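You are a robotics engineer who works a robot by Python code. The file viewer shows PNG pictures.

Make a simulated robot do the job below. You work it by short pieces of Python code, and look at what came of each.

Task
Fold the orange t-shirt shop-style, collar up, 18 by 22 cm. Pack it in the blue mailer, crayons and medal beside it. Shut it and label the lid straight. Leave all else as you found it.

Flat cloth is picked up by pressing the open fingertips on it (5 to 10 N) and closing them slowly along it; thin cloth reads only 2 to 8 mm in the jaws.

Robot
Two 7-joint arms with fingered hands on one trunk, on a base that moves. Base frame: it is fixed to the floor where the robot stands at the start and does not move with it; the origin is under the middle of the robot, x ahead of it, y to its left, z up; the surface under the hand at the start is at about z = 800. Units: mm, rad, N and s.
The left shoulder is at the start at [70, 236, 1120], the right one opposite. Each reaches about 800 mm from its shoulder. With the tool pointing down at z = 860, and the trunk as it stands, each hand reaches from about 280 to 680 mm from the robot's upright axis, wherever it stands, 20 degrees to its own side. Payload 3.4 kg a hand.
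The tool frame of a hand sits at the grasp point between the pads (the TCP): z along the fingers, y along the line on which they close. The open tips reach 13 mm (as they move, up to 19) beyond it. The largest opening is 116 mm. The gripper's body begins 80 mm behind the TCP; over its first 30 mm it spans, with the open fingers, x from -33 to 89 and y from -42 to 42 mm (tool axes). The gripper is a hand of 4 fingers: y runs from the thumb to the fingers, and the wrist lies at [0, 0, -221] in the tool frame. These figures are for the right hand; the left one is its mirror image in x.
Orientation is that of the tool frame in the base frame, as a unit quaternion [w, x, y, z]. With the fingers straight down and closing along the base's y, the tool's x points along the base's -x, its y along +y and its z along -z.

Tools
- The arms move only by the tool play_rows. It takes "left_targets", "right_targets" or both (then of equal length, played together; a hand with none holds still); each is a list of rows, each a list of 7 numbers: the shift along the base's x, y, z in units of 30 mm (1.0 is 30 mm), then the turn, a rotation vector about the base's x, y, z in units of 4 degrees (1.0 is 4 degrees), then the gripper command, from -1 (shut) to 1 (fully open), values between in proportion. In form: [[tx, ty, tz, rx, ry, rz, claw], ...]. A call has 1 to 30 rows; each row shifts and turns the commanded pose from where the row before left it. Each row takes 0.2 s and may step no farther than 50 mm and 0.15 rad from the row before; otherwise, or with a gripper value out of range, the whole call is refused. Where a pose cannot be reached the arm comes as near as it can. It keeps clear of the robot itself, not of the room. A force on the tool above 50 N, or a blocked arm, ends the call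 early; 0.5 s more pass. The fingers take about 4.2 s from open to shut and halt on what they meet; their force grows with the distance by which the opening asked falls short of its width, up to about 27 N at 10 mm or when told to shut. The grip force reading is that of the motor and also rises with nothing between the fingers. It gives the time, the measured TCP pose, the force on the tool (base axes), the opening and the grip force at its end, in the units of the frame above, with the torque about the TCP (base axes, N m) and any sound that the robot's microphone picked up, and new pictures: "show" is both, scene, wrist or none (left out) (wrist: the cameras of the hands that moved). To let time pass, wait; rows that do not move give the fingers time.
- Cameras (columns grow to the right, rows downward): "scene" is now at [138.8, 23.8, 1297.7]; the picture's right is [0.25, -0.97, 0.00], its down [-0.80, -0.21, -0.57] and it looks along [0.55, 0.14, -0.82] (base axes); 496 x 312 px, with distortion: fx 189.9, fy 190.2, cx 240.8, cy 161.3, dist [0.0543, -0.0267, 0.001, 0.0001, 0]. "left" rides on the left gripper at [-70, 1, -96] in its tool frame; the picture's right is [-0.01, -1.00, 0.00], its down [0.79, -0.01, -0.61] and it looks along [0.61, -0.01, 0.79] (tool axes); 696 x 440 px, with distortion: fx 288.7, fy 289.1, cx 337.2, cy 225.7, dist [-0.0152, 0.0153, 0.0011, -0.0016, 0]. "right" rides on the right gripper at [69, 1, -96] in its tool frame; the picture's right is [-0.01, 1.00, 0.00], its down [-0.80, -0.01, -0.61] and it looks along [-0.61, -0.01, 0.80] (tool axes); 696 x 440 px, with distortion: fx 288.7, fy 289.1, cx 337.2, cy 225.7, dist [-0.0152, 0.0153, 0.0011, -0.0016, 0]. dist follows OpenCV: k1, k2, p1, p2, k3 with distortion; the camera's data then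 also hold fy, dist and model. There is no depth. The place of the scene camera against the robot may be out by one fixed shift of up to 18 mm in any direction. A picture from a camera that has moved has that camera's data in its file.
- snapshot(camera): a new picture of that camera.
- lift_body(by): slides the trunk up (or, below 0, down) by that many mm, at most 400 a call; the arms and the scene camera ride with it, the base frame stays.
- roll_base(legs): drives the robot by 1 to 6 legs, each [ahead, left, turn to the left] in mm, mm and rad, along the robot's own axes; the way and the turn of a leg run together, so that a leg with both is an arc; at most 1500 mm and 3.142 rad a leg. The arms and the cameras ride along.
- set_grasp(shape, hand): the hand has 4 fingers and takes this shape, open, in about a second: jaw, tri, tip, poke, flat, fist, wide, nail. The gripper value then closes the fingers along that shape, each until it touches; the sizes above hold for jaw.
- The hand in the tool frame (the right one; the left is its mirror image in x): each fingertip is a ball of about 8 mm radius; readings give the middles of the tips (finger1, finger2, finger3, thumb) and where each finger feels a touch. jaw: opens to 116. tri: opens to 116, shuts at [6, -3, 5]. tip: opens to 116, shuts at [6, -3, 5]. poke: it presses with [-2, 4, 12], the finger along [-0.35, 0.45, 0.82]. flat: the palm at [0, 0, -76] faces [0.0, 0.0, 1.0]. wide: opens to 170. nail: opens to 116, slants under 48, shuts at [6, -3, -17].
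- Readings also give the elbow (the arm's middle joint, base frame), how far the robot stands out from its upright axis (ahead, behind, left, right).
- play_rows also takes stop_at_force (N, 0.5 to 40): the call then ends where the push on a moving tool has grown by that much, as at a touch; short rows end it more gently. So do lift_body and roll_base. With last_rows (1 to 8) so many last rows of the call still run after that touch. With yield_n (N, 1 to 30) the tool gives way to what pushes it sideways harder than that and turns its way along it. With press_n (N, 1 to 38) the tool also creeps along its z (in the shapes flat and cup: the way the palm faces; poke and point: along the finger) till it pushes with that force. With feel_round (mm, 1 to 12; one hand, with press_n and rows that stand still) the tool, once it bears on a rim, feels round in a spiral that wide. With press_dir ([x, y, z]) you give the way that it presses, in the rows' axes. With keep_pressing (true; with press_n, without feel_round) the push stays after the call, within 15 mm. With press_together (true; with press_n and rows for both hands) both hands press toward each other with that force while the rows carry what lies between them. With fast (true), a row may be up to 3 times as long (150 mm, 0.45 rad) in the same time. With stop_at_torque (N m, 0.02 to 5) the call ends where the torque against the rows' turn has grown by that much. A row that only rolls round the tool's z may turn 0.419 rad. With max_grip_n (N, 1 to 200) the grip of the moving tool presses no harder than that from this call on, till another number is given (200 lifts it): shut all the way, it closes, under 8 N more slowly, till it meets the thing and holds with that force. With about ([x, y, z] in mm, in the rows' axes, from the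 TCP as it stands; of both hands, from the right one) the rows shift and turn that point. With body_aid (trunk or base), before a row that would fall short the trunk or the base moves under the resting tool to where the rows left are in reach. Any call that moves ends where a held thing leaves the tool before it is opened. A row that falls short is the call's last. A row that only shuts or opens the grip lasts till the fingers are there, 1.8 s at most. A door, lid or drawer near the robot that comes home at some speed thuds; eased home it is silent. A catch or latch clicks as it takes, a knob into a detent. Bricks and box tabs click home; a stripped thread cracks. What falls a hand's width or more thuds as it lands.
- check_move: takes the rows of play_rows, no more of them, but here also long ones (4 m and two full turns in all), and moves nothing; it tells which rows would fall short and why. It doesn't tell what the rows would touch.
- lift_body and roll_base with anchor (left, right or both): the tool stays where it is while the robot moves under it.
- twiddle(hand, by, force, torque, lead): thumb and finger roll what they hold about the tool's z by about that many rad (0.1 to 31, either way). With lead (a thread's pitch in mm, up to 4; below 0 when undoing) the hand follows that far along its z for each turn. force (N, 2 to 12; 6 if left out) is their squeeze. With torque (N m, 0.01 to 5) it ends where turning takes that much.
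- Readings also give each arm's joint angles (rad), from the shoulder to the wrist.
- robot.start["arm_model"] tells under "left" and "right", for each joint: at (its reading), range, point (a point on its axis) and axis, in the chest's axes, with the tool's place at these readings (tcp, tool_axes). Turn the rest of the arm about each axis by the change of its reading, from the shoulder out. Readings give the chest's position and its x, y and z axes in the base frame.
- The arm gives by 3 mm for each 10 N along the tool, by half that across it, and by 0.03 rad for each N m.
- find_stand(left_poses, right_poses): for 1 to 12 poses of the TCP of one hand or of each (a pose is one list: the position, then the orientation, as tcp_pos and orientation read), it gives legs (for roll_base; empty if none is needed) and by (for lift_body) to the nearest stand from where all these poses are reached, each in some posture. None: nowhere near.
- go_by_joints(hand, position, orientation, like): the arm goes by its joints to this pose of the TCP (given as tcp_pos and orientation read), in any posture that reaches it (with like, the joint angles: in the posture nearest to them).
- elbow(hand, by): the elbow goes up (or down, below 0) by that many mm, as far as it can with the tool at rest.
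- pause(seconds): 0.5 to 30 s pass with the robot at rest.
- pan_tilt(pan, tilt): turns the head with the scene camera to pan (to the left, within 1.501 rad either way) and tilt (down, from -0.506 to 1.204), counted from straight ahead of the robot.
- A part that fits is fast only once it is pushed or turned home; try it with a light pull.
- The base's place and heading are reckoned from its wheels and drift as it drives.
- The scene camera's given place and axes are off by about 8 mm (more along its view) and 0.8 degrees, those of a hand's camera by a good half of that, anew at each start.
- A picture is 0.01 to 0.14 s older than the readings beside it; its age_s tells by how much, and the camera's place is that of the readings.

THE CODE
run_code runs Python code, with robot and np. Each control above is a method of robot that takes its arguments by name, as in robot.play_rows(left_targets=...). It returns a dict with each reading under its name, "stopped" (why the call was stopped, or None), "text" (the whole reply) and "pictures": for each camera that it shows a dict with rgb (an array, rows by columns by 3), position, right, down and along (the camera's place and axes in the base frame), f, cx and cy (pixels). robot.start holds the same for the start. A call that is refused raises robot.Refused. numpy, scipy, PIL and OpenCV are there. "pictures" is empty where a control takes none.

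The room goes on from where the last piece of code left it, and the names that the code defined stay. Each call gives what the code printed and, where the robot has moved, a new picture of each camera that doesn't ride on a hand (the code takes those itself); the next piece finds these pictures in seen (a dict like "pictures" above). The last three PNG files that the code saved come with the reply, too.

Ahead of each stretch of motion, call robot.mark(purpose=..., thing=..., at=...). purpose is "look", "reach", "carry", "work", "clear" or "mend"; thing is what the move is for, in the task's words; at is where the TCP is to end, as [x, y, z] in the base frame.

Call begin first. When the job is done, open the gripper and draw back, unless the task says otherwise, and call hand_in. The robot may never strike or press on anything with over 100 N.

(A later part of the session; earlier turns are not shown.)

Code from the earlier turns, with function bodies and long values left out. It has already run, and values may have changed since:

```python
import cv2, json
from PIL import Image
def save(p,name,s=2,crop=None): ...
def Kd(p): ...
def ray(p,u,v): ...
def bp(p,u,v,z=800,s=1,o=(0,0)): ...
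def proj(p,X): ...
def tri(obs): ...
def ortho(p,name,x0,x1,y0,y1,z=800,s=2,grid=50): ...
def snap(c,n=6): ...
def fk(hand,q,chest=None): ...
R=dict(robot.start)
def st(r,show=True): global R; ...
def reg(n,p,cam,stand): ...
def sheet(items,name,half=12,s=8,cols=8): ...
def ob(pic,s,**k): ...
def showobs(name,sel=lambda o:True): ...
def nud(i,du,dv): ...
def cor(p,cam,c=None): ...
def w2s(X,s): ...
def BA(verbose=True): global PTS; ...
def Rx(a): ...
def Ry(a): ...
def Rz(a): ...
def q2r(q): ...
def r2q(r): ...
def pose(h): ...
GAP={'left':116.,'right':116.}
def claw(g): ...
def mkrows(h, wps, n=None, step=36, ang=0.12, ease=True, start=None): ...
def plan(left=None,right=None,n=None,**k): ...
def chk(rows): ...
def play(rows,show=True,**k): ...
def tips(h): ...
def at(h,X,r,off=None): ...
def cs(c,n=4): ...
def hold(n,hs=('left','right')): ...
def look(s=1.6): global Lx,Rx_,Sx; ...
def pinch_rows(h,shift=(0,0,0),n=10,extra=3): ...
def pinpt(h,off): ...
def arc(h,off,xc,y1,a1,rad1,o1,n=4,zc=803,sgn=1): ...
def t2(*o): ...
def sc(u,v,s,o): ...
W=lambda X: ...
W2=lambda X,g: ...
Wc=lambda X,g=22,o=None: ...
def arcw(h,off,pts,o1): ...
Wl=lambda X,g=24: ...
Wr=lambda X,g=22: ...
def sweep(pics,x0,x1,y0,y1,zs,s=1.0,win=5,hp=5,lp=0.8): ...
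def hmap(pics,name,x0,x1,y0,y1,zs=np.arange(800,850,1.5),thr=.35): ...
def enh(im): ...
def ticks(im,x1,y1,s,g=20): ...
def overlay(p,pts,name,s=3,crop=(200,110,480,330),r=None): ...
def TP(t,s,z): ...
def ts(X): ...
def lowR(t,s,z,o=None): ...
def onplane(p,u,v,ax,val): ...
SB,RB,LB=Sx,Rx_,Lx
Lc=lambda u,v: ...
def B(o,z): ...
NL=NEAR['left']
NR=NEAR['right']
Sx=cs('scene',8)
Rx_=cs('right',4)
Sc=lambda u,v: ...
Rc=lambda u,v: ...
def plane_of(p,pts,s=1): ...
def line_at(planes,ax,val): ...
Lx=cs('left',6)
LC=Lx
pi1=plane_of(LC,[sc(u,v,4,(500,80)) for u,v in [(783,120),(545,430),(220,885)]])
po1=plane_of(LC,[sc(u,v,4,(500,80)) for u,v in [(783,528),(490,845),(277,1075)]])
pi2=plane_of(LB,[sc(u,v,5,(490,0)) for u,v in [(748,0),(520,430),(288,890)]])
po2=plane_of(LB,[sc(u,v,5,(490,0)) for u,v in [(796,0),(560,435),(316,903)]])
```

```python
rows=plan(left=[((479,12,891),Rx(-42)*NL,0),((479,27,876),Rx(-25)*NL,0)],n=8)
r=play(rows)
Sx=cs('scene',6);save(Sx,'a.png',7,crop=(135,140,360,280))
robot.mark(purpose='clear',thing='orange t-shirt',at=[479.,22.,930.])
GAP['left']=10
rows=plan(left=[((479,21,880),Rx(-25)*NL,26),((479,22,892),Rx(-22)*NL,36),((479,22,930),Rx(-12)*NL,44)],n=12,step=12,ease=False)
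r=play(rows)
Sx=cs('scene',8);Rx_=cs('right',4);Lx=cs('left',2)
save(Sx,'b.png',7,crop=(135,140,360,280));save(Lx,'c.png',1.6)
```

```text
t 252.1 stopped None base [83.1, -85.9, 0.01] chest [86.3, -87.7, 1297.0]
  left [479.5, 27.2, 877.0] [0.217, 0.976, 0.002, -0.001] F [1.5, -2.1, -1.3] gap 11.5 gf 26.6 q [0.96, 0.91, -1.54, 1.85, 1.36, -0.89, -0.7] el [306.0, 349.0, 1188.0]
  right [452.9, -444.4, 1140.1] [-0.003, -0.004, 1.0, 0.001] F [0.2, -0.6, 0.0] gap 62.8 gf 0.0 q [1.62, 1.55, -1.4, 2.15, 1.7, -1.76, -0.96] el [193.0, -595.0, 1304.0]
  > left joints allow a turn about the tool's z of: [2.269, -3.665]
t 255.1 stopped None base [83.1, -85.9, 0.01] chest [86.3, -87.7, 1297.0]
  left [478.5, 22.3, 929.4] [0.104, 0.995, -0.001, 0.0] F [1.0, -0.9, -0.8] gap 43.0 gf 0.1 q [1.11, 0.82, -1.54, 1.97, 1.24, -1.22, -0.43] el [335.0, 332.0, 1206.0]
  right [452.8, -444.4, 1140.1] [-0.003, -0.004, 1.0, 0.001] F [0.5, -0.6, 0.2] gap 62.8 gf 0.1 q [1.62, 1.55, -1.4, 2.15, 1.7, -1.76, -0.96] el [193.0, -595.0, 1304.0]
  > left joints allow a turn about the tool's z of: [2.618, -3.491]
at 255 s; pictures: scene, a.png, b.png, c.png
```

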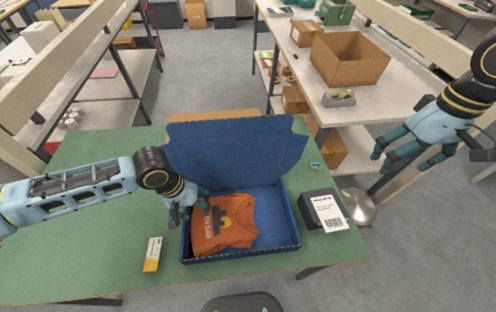

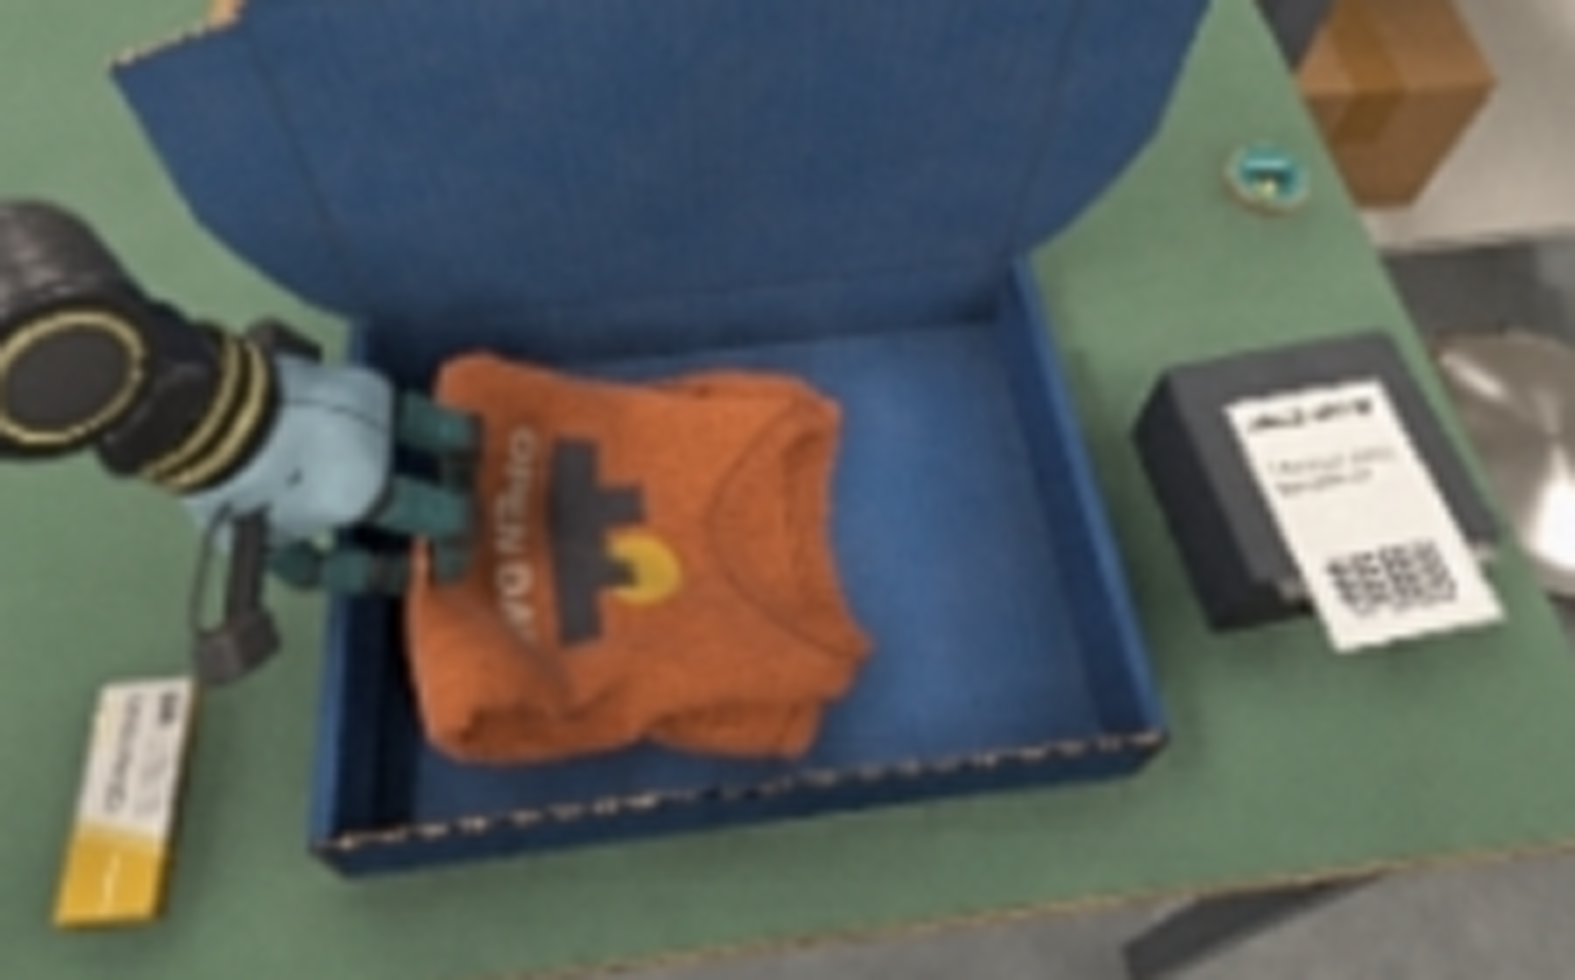

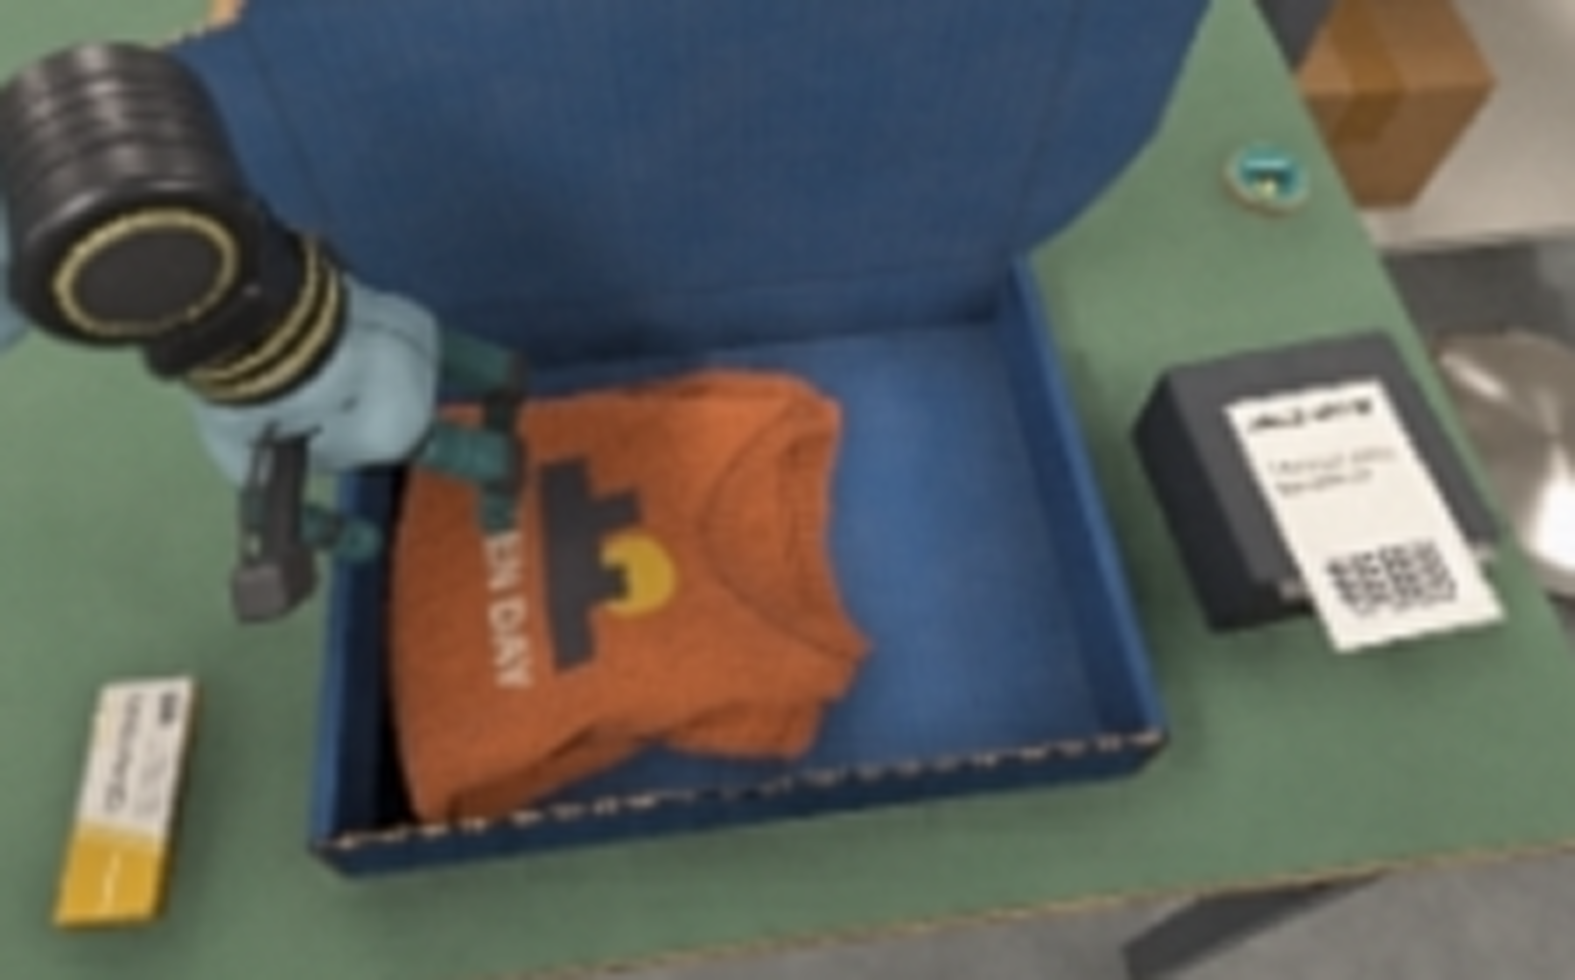

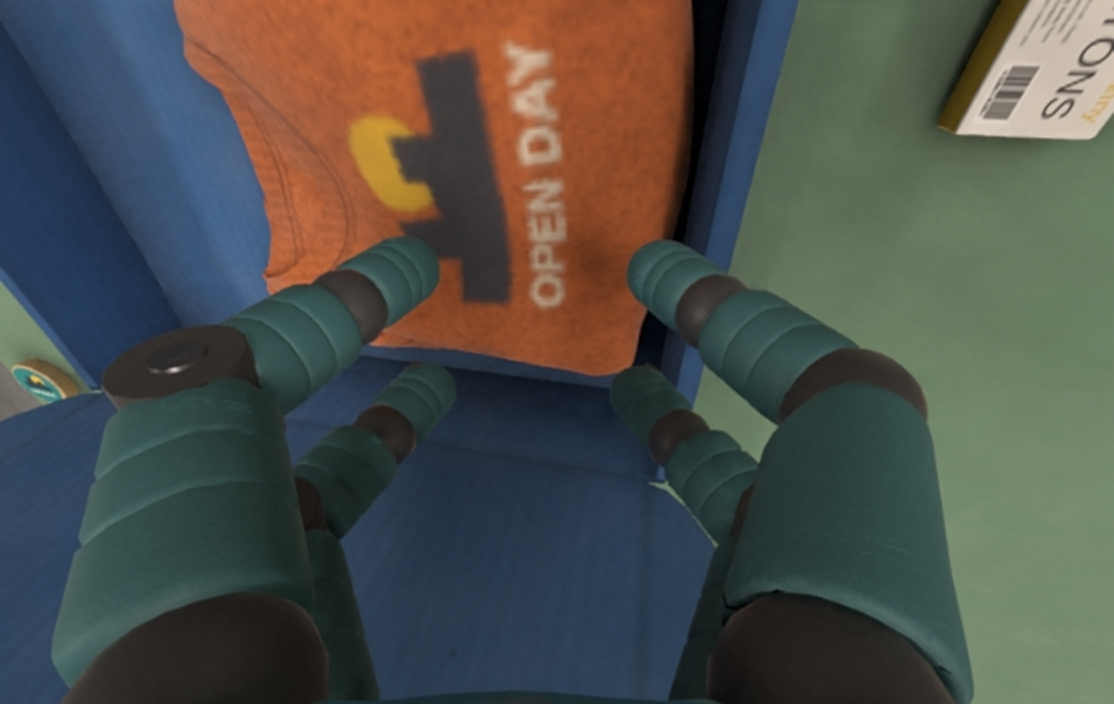

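```python
Sx=cs('scene',14);Rx_=cs('right',8);Lx=cs('left',6)
H,Q=hmap([Sx,Rx_,Lx],'a.png',355,610,-200,75,zs=np.arange(800,866,1.5))
ortho(Sx,'b.png',340,620,-220,90,z=822,s=3.6,grid=20)
ortho(Rx_,'c.png',340,620,-220,90,z=822,s=3.6,grid=20);
```

```text
at 255 s; pictures: a.png, b.png, c.png
```

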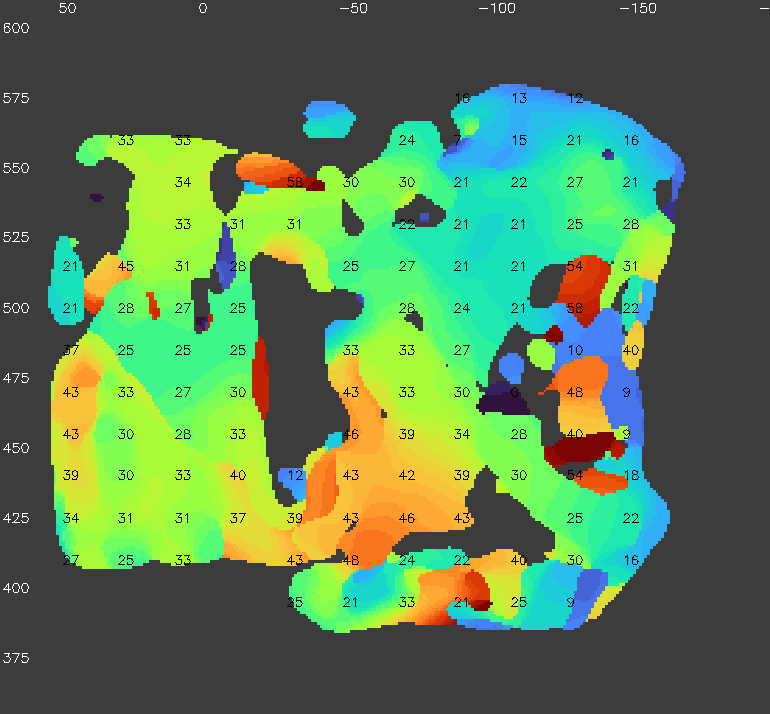

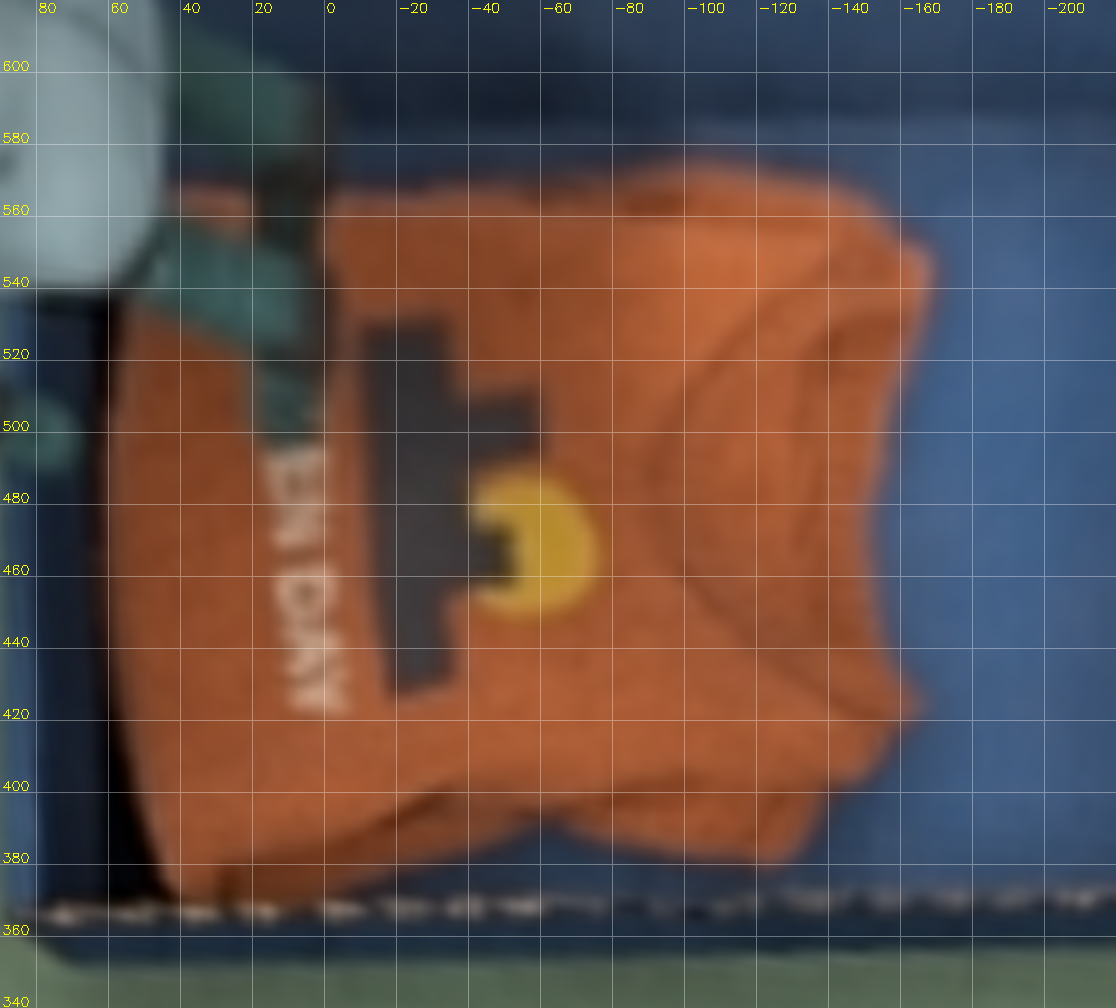

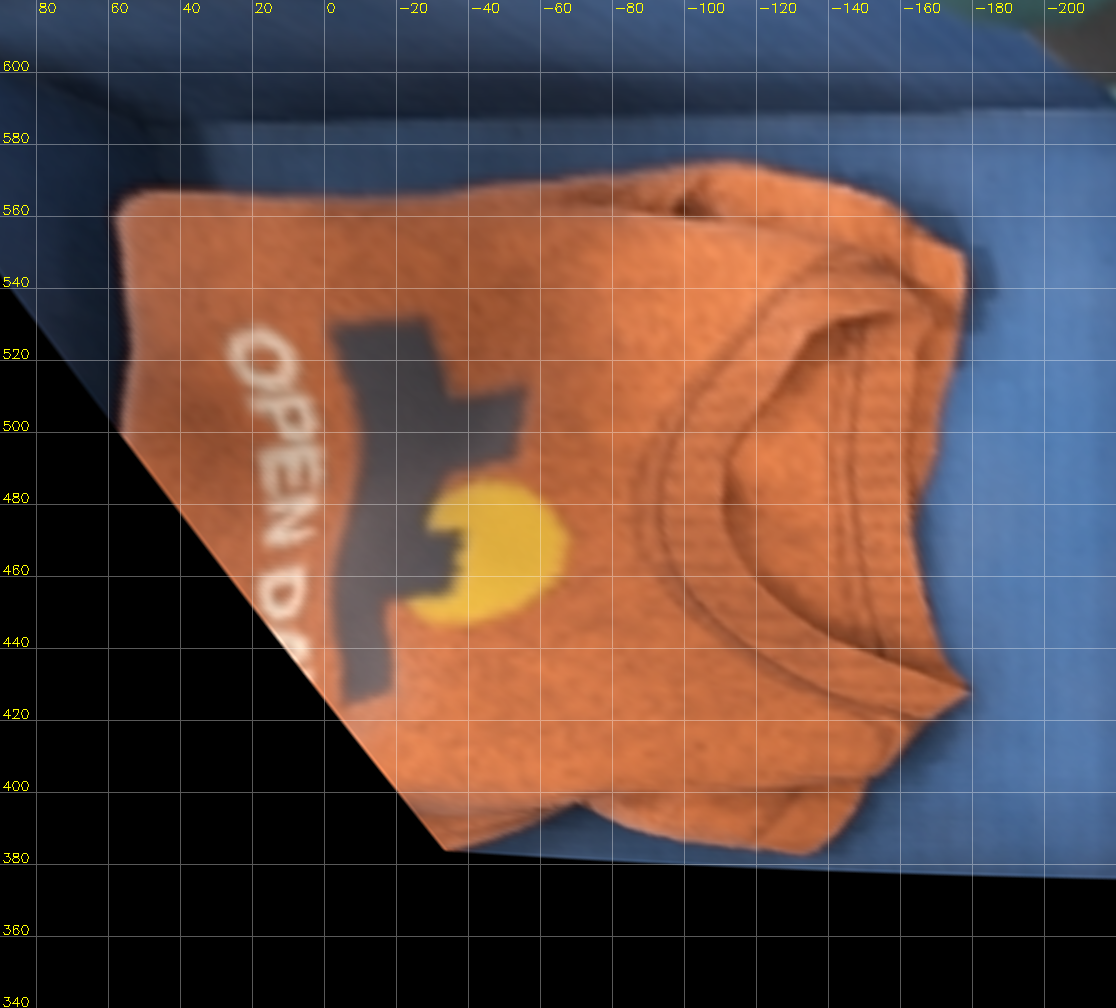

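```python
SS,RS,LS=Sx,Rx_,Lx
robot.mark(purpose='reach',thing='orange t-shirt',at=[462.,3.,860.])
r=st(robot.set_grasp(shape='wide',hand='right'),False)
print(R['right_fingertips'],R['right_finger_gap'])
oWL=Rz(-89)*NL;oWR=Rz(91)*NR
GAP['right']=116
rows=plan(left=[((464,8,925),Rx(-4)*oWL,116)],right=[((470,-270,1030),Rz(50)*NR,116),((492,-122,915),Rx(4)*oWR,116)])
chk(rows);
```

```text
[[18.7, 93.1, -12.2], [-18.6, 92.3, -12.7], [-19.2, -93.3, -13.2], [19.9, -91.4, -12.5]] 167.4
check 15 rows: every row is in reach
left fingertips at the last pose, as now bent (base frame): [[434.0, 26.0, 919.0], [435.0, -11.0, 921.0], [494.0, -10.0, 922.0], [494.0, 26.0, 919.0]]
right fingertips at the last pose, as now bent (base frame): [[399.0, -143.0, 925.0], [398.0, -105.0, 928.0], [584.0, -102.0, 928.0], [584.0, -140.0, 926.0]]
at 256 s; pictures: scene
```

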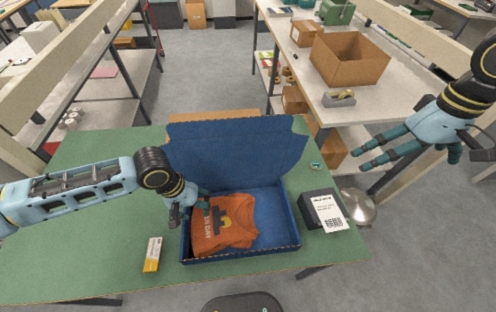

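```python
r=st(robot.set_grasp(shape='wide',hand='left'),False);GAP['left']=116
rows=plan(left=[((466,8,885),Rx(-4)*oWL,116)],right=[((470,-270,1030),Rz(50)*NR,116),((490,-135,915),Rx(4)*oWR,116),((490,-120,885),Rx(4)*oWR,116)])
# left: turn first, sink late
n=len(rows['right_targets'])
rows['left_targets']=mkrows('left',[((468,12,925),Rx(-6)*Rz(-60)*NL,116),((466,8,885),Rx(-4)*oWL,116)],n=n)
r=chk(rows)
if 'every row' in r['text']:
    r=play(rows);look(1.7);print(tips('left'),tips('right'))
```

```text
check 16 rows: every row is in reach
left fingertips at the last pose, as now bent (base frame): [[376.0, 27.0, 895.0], [375.0, -11.0, 898.0], [557.0, -8.0, 897.0], [559.0, 29.0, 897.0]]
right fingertips at the last pose, as now bent (base frame): [[396.0, -141.0, 896.0], [397.0, -103.0, 899.0], [583.0, -100.0, 899.0], [582.0, -138.0, 896.0]]
t 261.4 stopped None base [83.1, -85.9, 0.01] chest [87.2, -86.6, 1296.0]
  left [466.0, 9.2, 885.0] [0.026, 0.714, -0.699, 0.024] F [1.1, 0.2, 0.1] gap 167.0 gf 0.0 q [1.21, 0.65, -1.78, 1.89, 1.17, -1.2, -1.81] el [367.0, 295.0, 1208.0]
  right [489.9, -119.8, 885.0] [-0.026, 0.712, -0.701, -0.027] F [0.3, -0.9, 0.1] gap 167.0 gf 0.1 q [1.21, 0.45, -1.74, 1.7, 1.21, -1.22, -1.82] el [397.0, -413.0, 1199.1]
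  > left joints allow a turn about the tool's z of: [1.222, -5.76]
  > right joints allow a turn about the tool's z of: [5.585, -1.222]
[[374.3  27.  894.9]
 [374.2 -11.1 898.2]
 [558.9  -6.7 897.7]
 [559.9  30.2 896.9]] [[ 396.2 -141.7  896.6]
 [ 396.9 -103.1  899.3]
 [ 582.3 -100.5  899.1]
 [ 581.6 -139.2  895.9]]
at 261 s; pictures: scene, a.png, b.png, c.png
```

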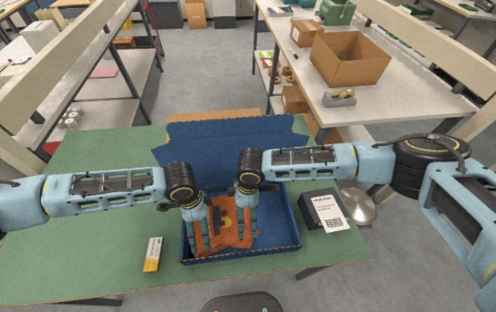

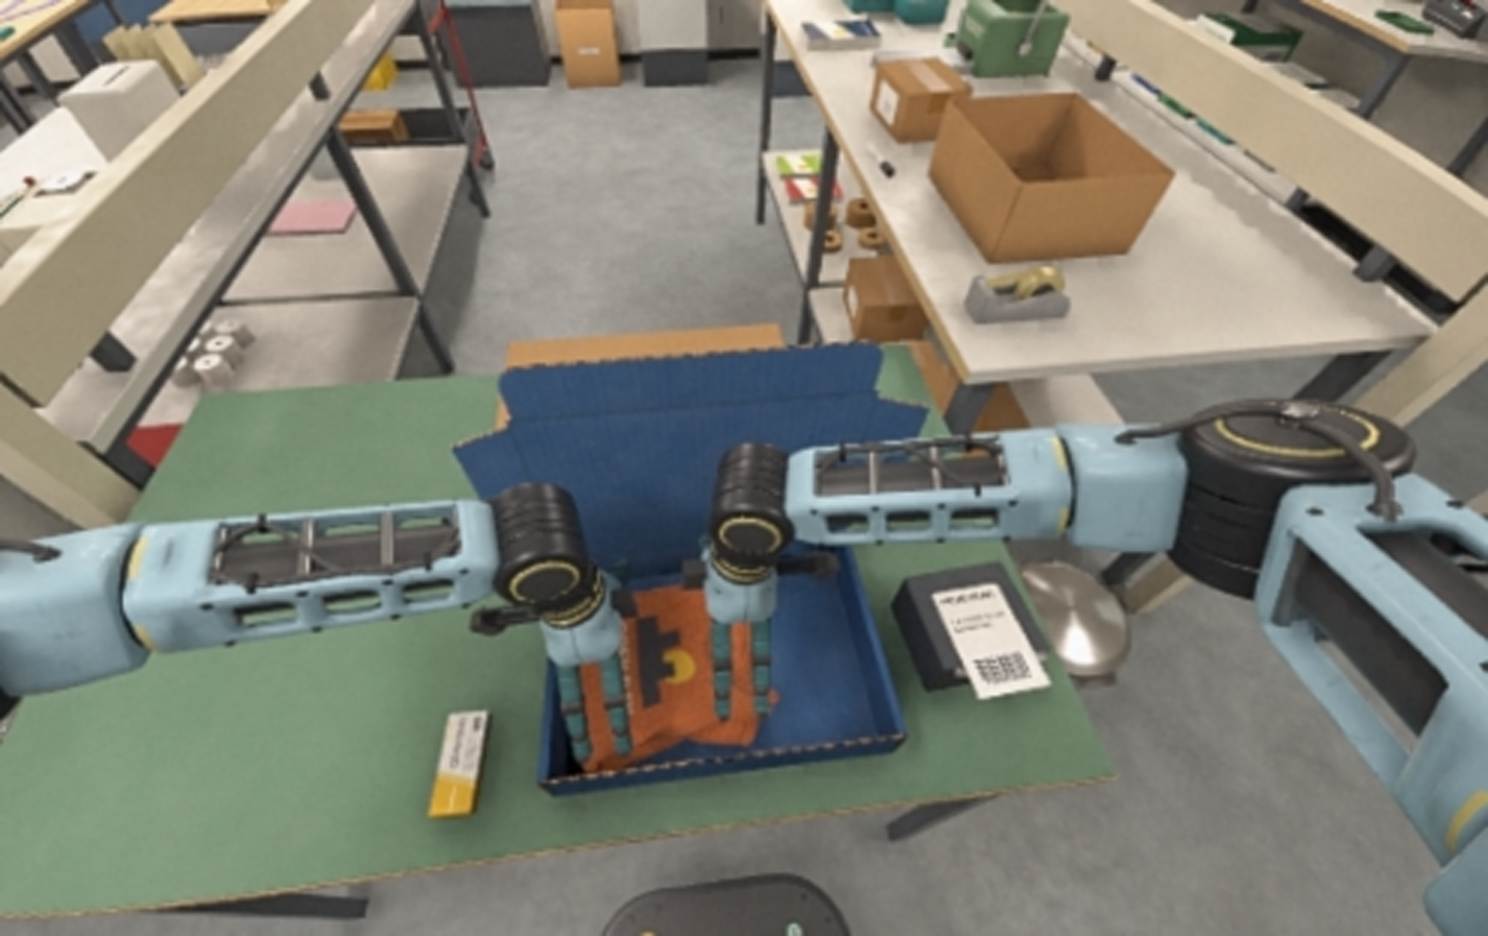

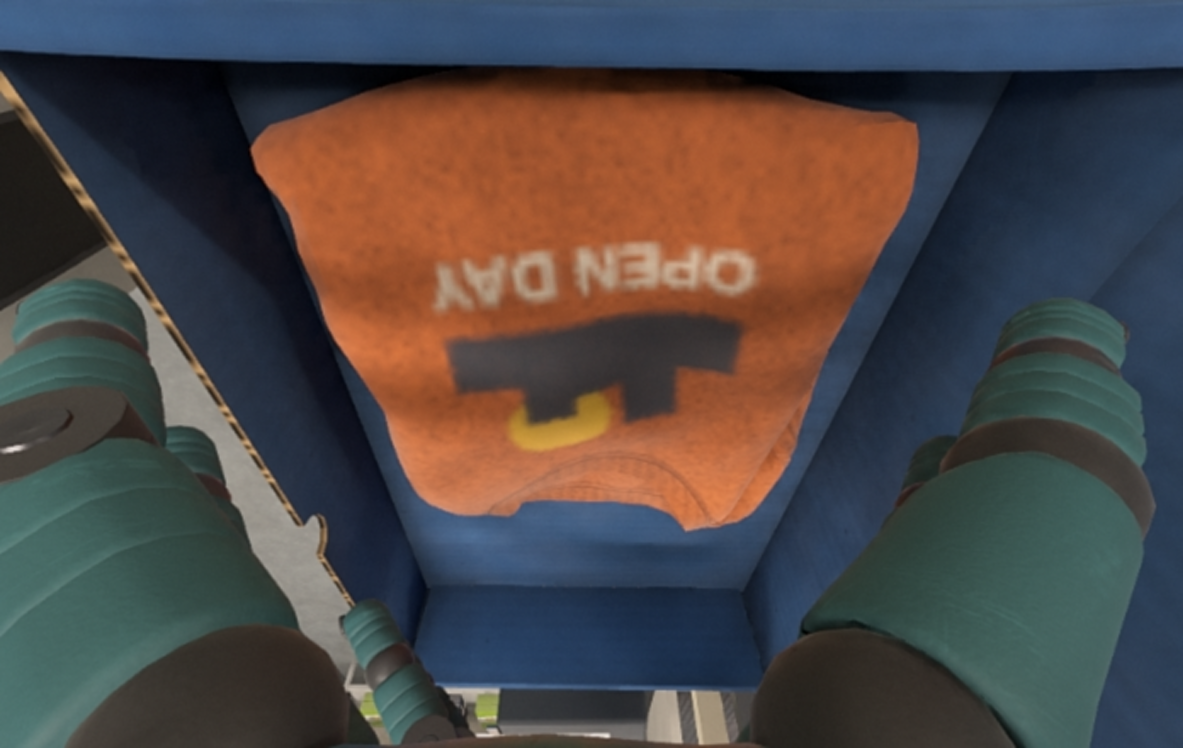

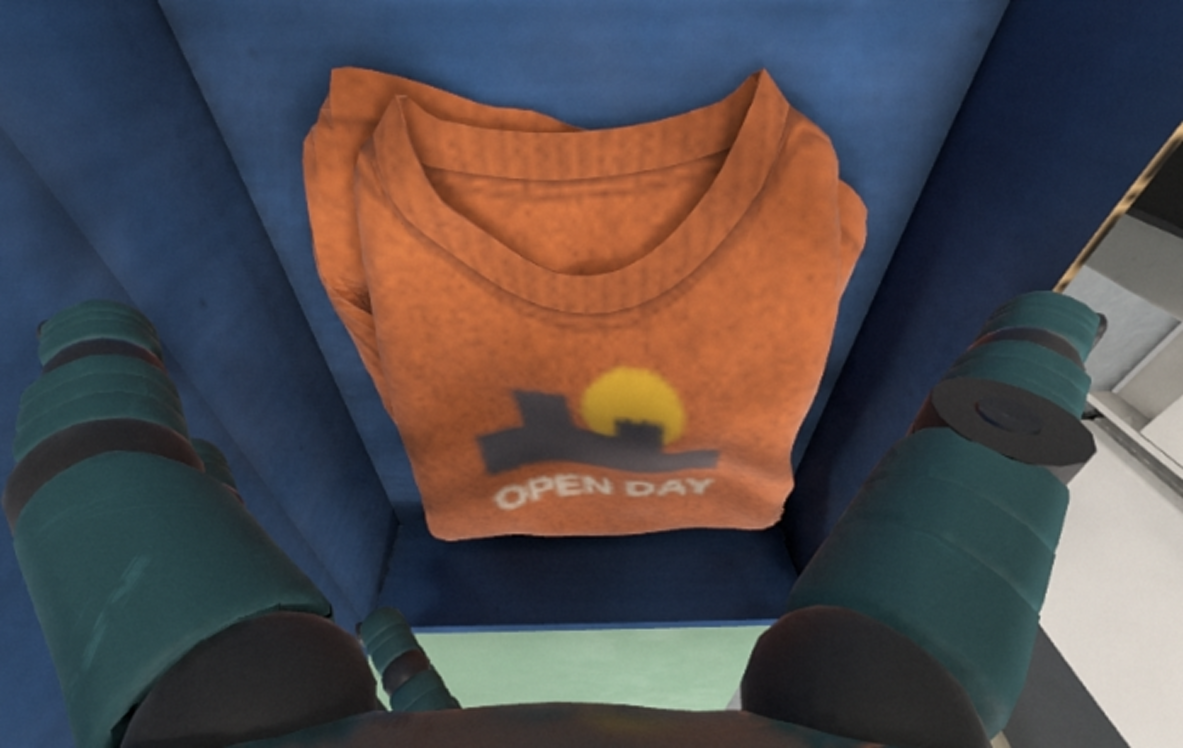

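```python
BOX=dict(x0=360,x1=598,y0=-268,y1=69,zt=870)
def bluemask(p):
    im=p['rgb'].astype(float);r,g,b=im[...,0],im[...,1],im[...,2]
    return (b>r+4)&(b>g*1.12)
def carve(pics,x0=355,x1=605,y0=-230,y1=72,z0=805,z1=850,dz=2.5):
    xs=np.arange(x1,x0,-1.);ys=np.arange(y1,y0,-1.);zs=np.arange(z0,z1,dz)
    X=np.stack(np.meshgrid(xs,ys,zs,indexing='ij'),-1);keep=np.ones(X.shape[:3],bool)
    for p in pics:
        c=np.array(p['position']);t=(BOX['zt']-X[...,2])/(c[2]-X[...,2]);E=X+(c-X)*t[...,None]
        vis=(E[...,0]>BOX['x0']+4)&(E[...,0]<BOX['x1']-3)&(E[...,1]>BOX['y0']+3)&(E[...,1]<BOX['y1']-3)
        uv=proj(p,X);u=np.round(uv[...,0]).astype(int);v=np.round(uv[...,1]).astype(int);m=bluemask(p);h,w=m.shape
        ins=(u>=0)&(u<w)&(v>=0)&(v<h)
        keep&=~(vis&ins&m[np.clip(v,0,h-1),np.clip(u,0,w-1)])
    return xs,ys,zs,keep
def showcarve(res,name):
    xs,ys,zs,keep=res
    cnt=keep.sum(2);im=cv2.applyColorMap(np.uint8(cnt/len(zs)*255),cv2.COLORMAP_TURBO)[...,::-1].copy();im[cnt==0]=30
    s=3.4;im=cv2.resize(im,None,fx=s,fy=s,interpolation=cv2.INTER_NEAREST)
    for x in range(360,int(xs[0]),20):
        r=int((xs[0]-x)*s);cv2.line(im,(0,r),(im.shape[1],r),(140,140,140),1);cv2.putText(im,str(x),(2,r-2),0,.45,(255,255,255),1)
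    for y in range(-260,int(ys[0]),20):
        c=int((ys[0]-y)*s);cv2.line(im,(c,0),(c,im.shape[0]),(140,140,140),1);cv2.putText(im,str(y),(c+2,12),0,.45,(255,255,255),1)
    Image.fromarray(im).save(name)
Lx=cs('left',6);Rx_=cs('right',6)
res=carve([Lx,Rx_,SS,RS,LS]);showcarve(res,'a.png')
H,Q=hmap([Lx,Rx_,SS,LS],'b.png',355,610,-200,75,zs=np.arange(800,866,1.5))
Lc=lambda u,v:(Lx,u,v,1.7);Rc=lambda u,v:(Rx_,u,v,1.7)
for nm,o in dict(foldN=[Lc(252,150),Rc(778,522)],foldF=[Lc(917,124),Rc(432,537)],neckN=[Lc(513,516),Rc(764,69)],hemF=[Lc(686,530),Rc(333,68)]).items(): print(nm,tri(o))
print('front top',B(Lc(0,75),868),B(Lc(300,522),868),B(Rc(1183,125),868),B(Rc(1058,290),868))
pf=[plane_of(Lx,[(0,75),(150,300),(300,522)],1.7),plane_of(SS,[sc(u,v,7,(135,140)) for u,v in [(330,845),(640,803),(1150,738)]])]
print(line_at(pf,1,0),line_at(pf,1,-200))
print('floor front',B(Lc(218,62),804),B(Lc(427,588),804),B(Rc(1008,0),804),'back',B(Lc(1015,72),804),B(Lc(745,588),804),B(Rc(158,0),804),B(Rc(398,520),804))
```

```text
foldN (array([373.8,  38.4, 827.5]), [0.1, 0.1])
foldF (array([563.6,  50.7, 825. ]), [2.8, 2.8])
neckN (array([ 432.6, -170.6,  809.1]), [2.8, 2.8])
hemF (array([ 545.1, -172.8,  815.9]), [7.0, 7.0])
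front top [358.   61.6 868. ] [362.3 -87.  868. ] [ 362.6 -168.7  868. ] [ 361.4 -131.   868. ]
(array([357.6,   0. , 866.2]), array([-0.,  0.])) (array([ 361.9, -200. ,  864.8]), array([0., 0.]))
floor front [359.2  55.4 804. ] [ 366.2 -272.7  804. ] [ 363.8 -185.4  804. ] back [595.2  60.6 804. ] [ 600.4 -262.5  804. ] [ 599.6 -185.7  804. ] [594.9  68.  804. ]
at 261 s; pictures: a.png, b.png
```

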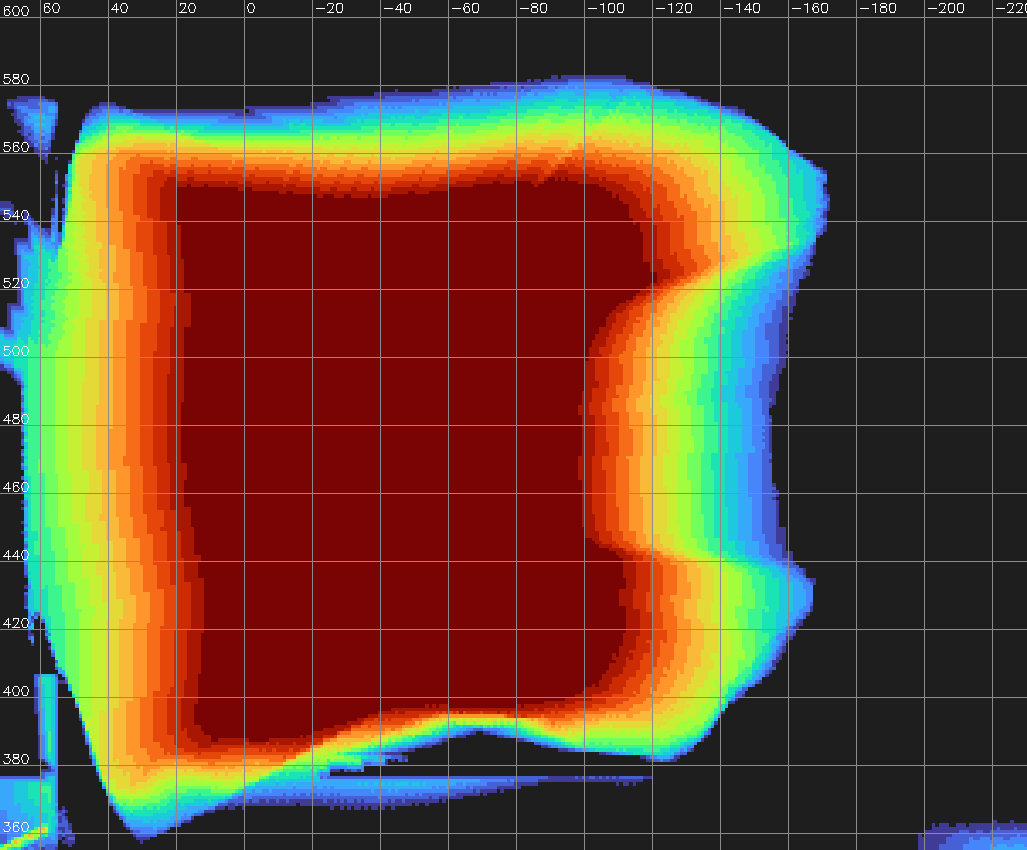

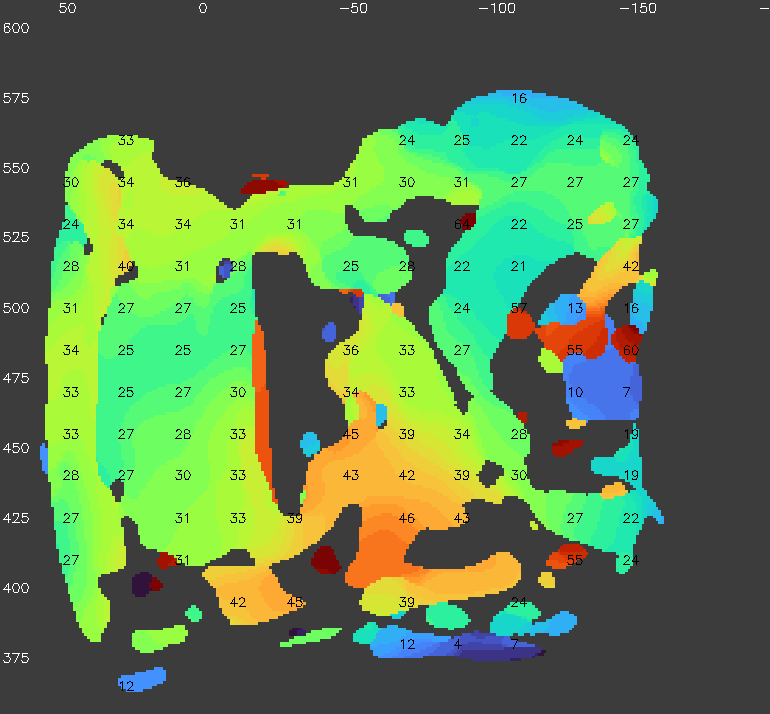

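```python
oL1=Ry(-6)*Rx(-2)*oWL;oR1=Ry(5)*Rx(2)*oWR
mid=lambda X,o,z=-12.5: np.array(X,float)-o.apply([0,0,z])
robot.mark(purpose='work',thing='orange t-shirt',at=[float(v) for v in mid((463,8,827),oL1)])
rows=plan(left=[(mid((466,8,866),oL1),oL1,116),(mid((462,8,846),oL1),oL1,116),(mid((463,8,827),oL1),oL1,116)],
          right=[(mid((491,-118,862),oR1),oR1,116),(mid((495,-117,840),oR1),oR1,116),(mid((495,-117,822),oR1),oR1,116)],n=10)
r=play(rows)
print(tips('left'),tips('right'))
look(1.7);save(Sx,'a.png',7,crop=(135,140,360,280))
```

```text
t 263.8 stopped None base [83.1, -85.9, 0.01] chest [87.8, -86.4, 1296.1]
  left [464.0, 7.4, 814.4] [-0.025, 0.71, -0.702, 0.048] F [3.0, -0.3, 0.2] gap 167.7 gf 0.1 q [1.09, 0.56, -1.87, 1.77, 0.9, -1.1, -1.7] el [363.0, 275.0, 1174.0]
  right [494.4, -117.0, 809.6] [0.018, 0.712, -0.701, -0.042] F [0.6, -0.4, 1.4] gap 167.0 gf 0.0 q [1.08, 0.3, -1.77, 1.37, 1.24, -1.16, -1.98] el [392.0, -373.0, 1163.0]
  > left_touch: [-, [22.2, 102.7, -11.6], -, -]
  > left joints allow a turn about the tool's z of: [1.571, -5.76]
  > right joints allow a turn about the tool's z of: [5.585, -1.047]
[[371.9  25.6 815.2]
 [370.6 -12.1 817.3]
 [555.4  -9.8 836.7]
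 [556.2  27.1 837. ]] [[ 402.1 -138.5  829.8]
 [ 402.9  -99.8  830.8]
 [ 587.6  -97.   815.2]
 [ 586.8 -135.8  813.6]]
at 264 s; pictures: scene, b.png, c.png, a.png
```

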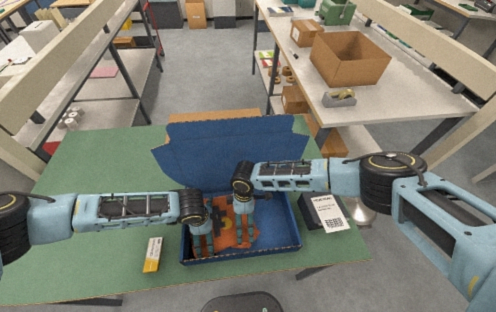

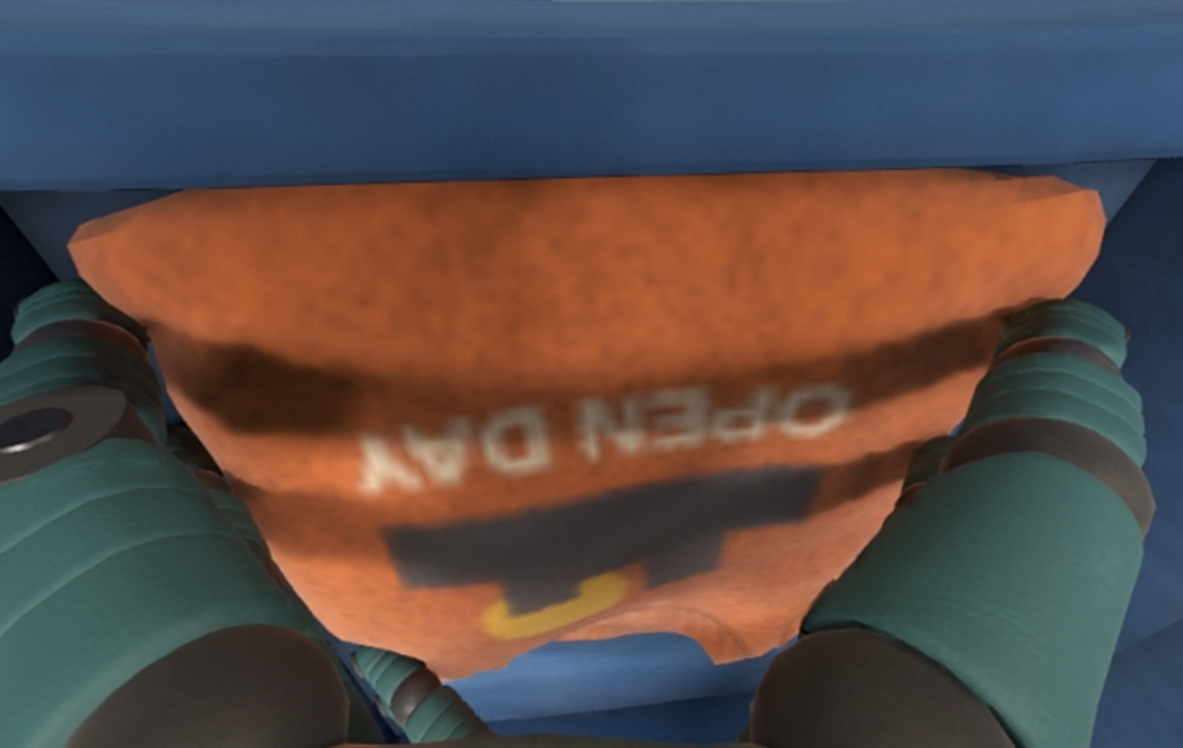

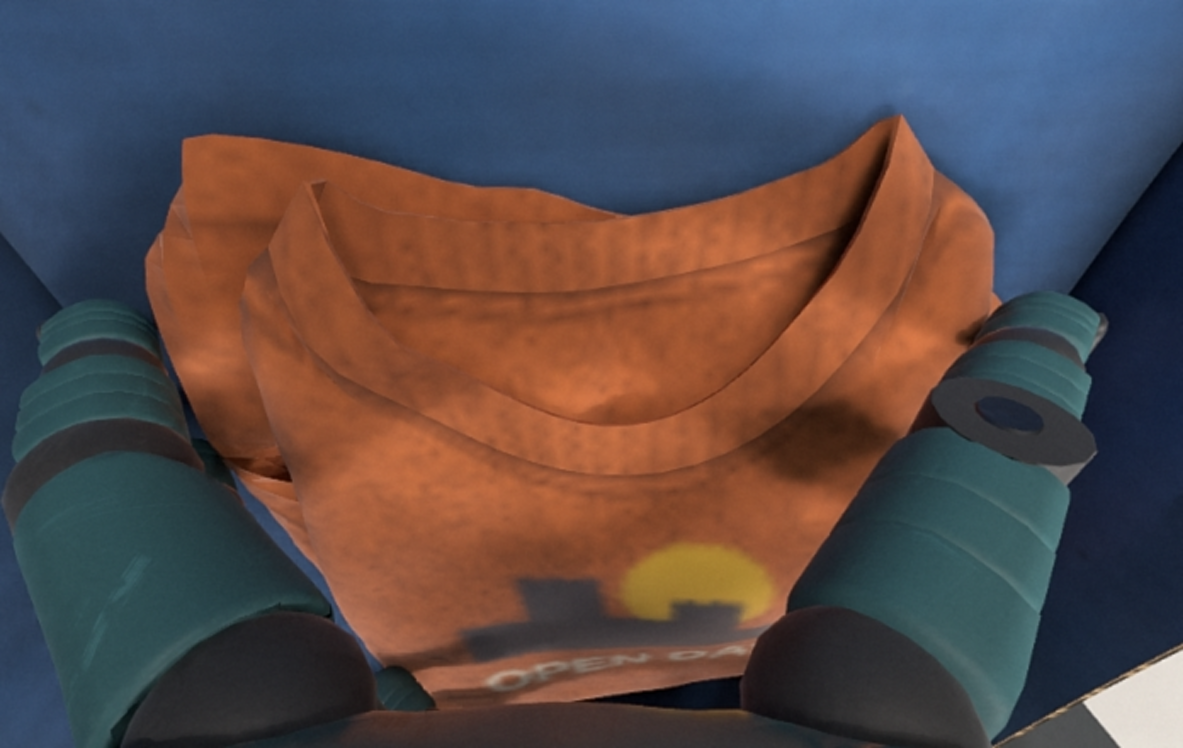

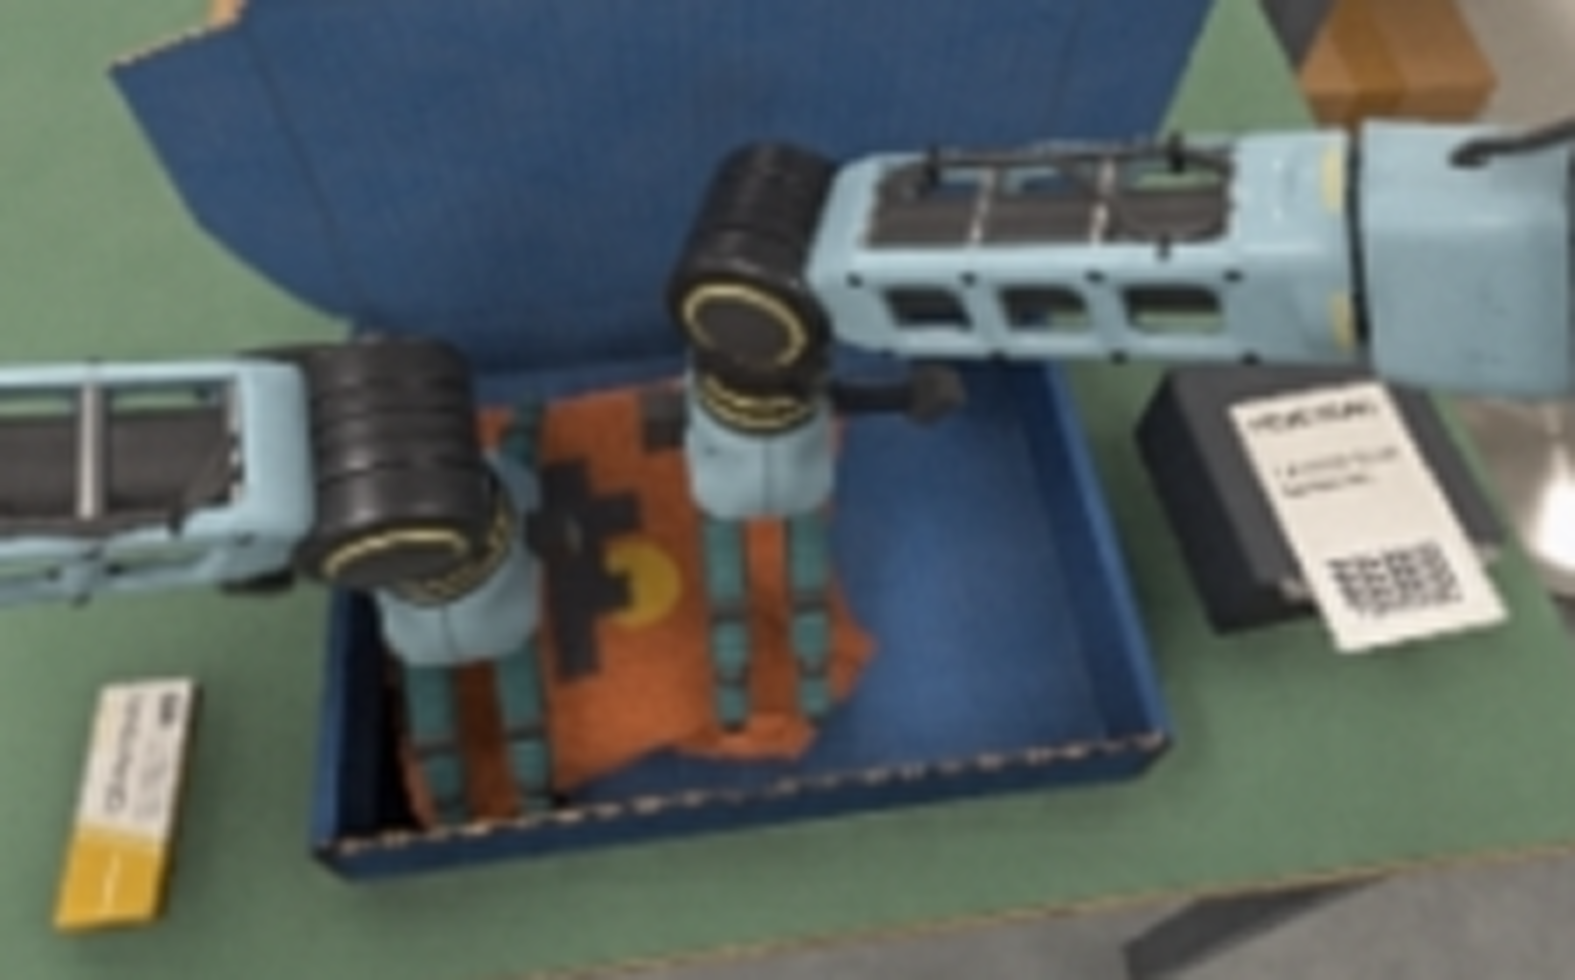

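```python
pL=pose('left')[0];pR=pose('right')[0]
rows=plan(left=[(pL+[10,0,5],oL1,102),(pL+[11,-14,5],oL1,102)],right=[(pR+[-9,0,6],oR1,103),(pR+[-9,-14,6],oR1,103)],n=12,step=10,ease=False)
r=play(rows)
print(tips('left'),tips('right'))
look(1.7);save(Sx,'a.png',7,crop=(135,140,360,280))
```

```text
t 267.7 stopped None base [83.1, -85.9, 0.01] chest [87.3, -86.8, 1297.1]
  left [474.9, -7.0, 819.6] [-0.023, 0.71, -0.702, 0.052] F [0.6, -0.4, -0.7] gap 149.7 gf 0.0 q [1.11, 0.52, -1.87, 1.72, 0.94, -1.09, -1.71] el [371.0, 263.0, 1178.0]
  right [484.8, -131.0, 815.6] [0.018, 0.712, -0.7, -0.043] F [-0.1, -0.7, 1.0] gap 151.1 gf 0.1 q [1.08, 0.36, -1.78, 1.46, 1.22, -1.17, -1.95] el [389.0, -390.0, 1167.0]
  > left joints allow a turn about the tool's z of: [1.571, -5.76]
  > right joints allow a turn about the tool's z of: [5.585, -1.047]
[[390.9  11.4 815.8]
 [391.3 -26.6 817.2]
 [557.6 -24.6 835.2]
 [557.2  13.1 834. ]] [[ 402.9 -152.1  827.6]
 [ 401.2 -114.1  829.3]
 [ 569.  -110.6  815.9]
 [ 569.4 -149.2  814.9]]
at 268 s; pictures: scene, b.png, c.png, a.png
```

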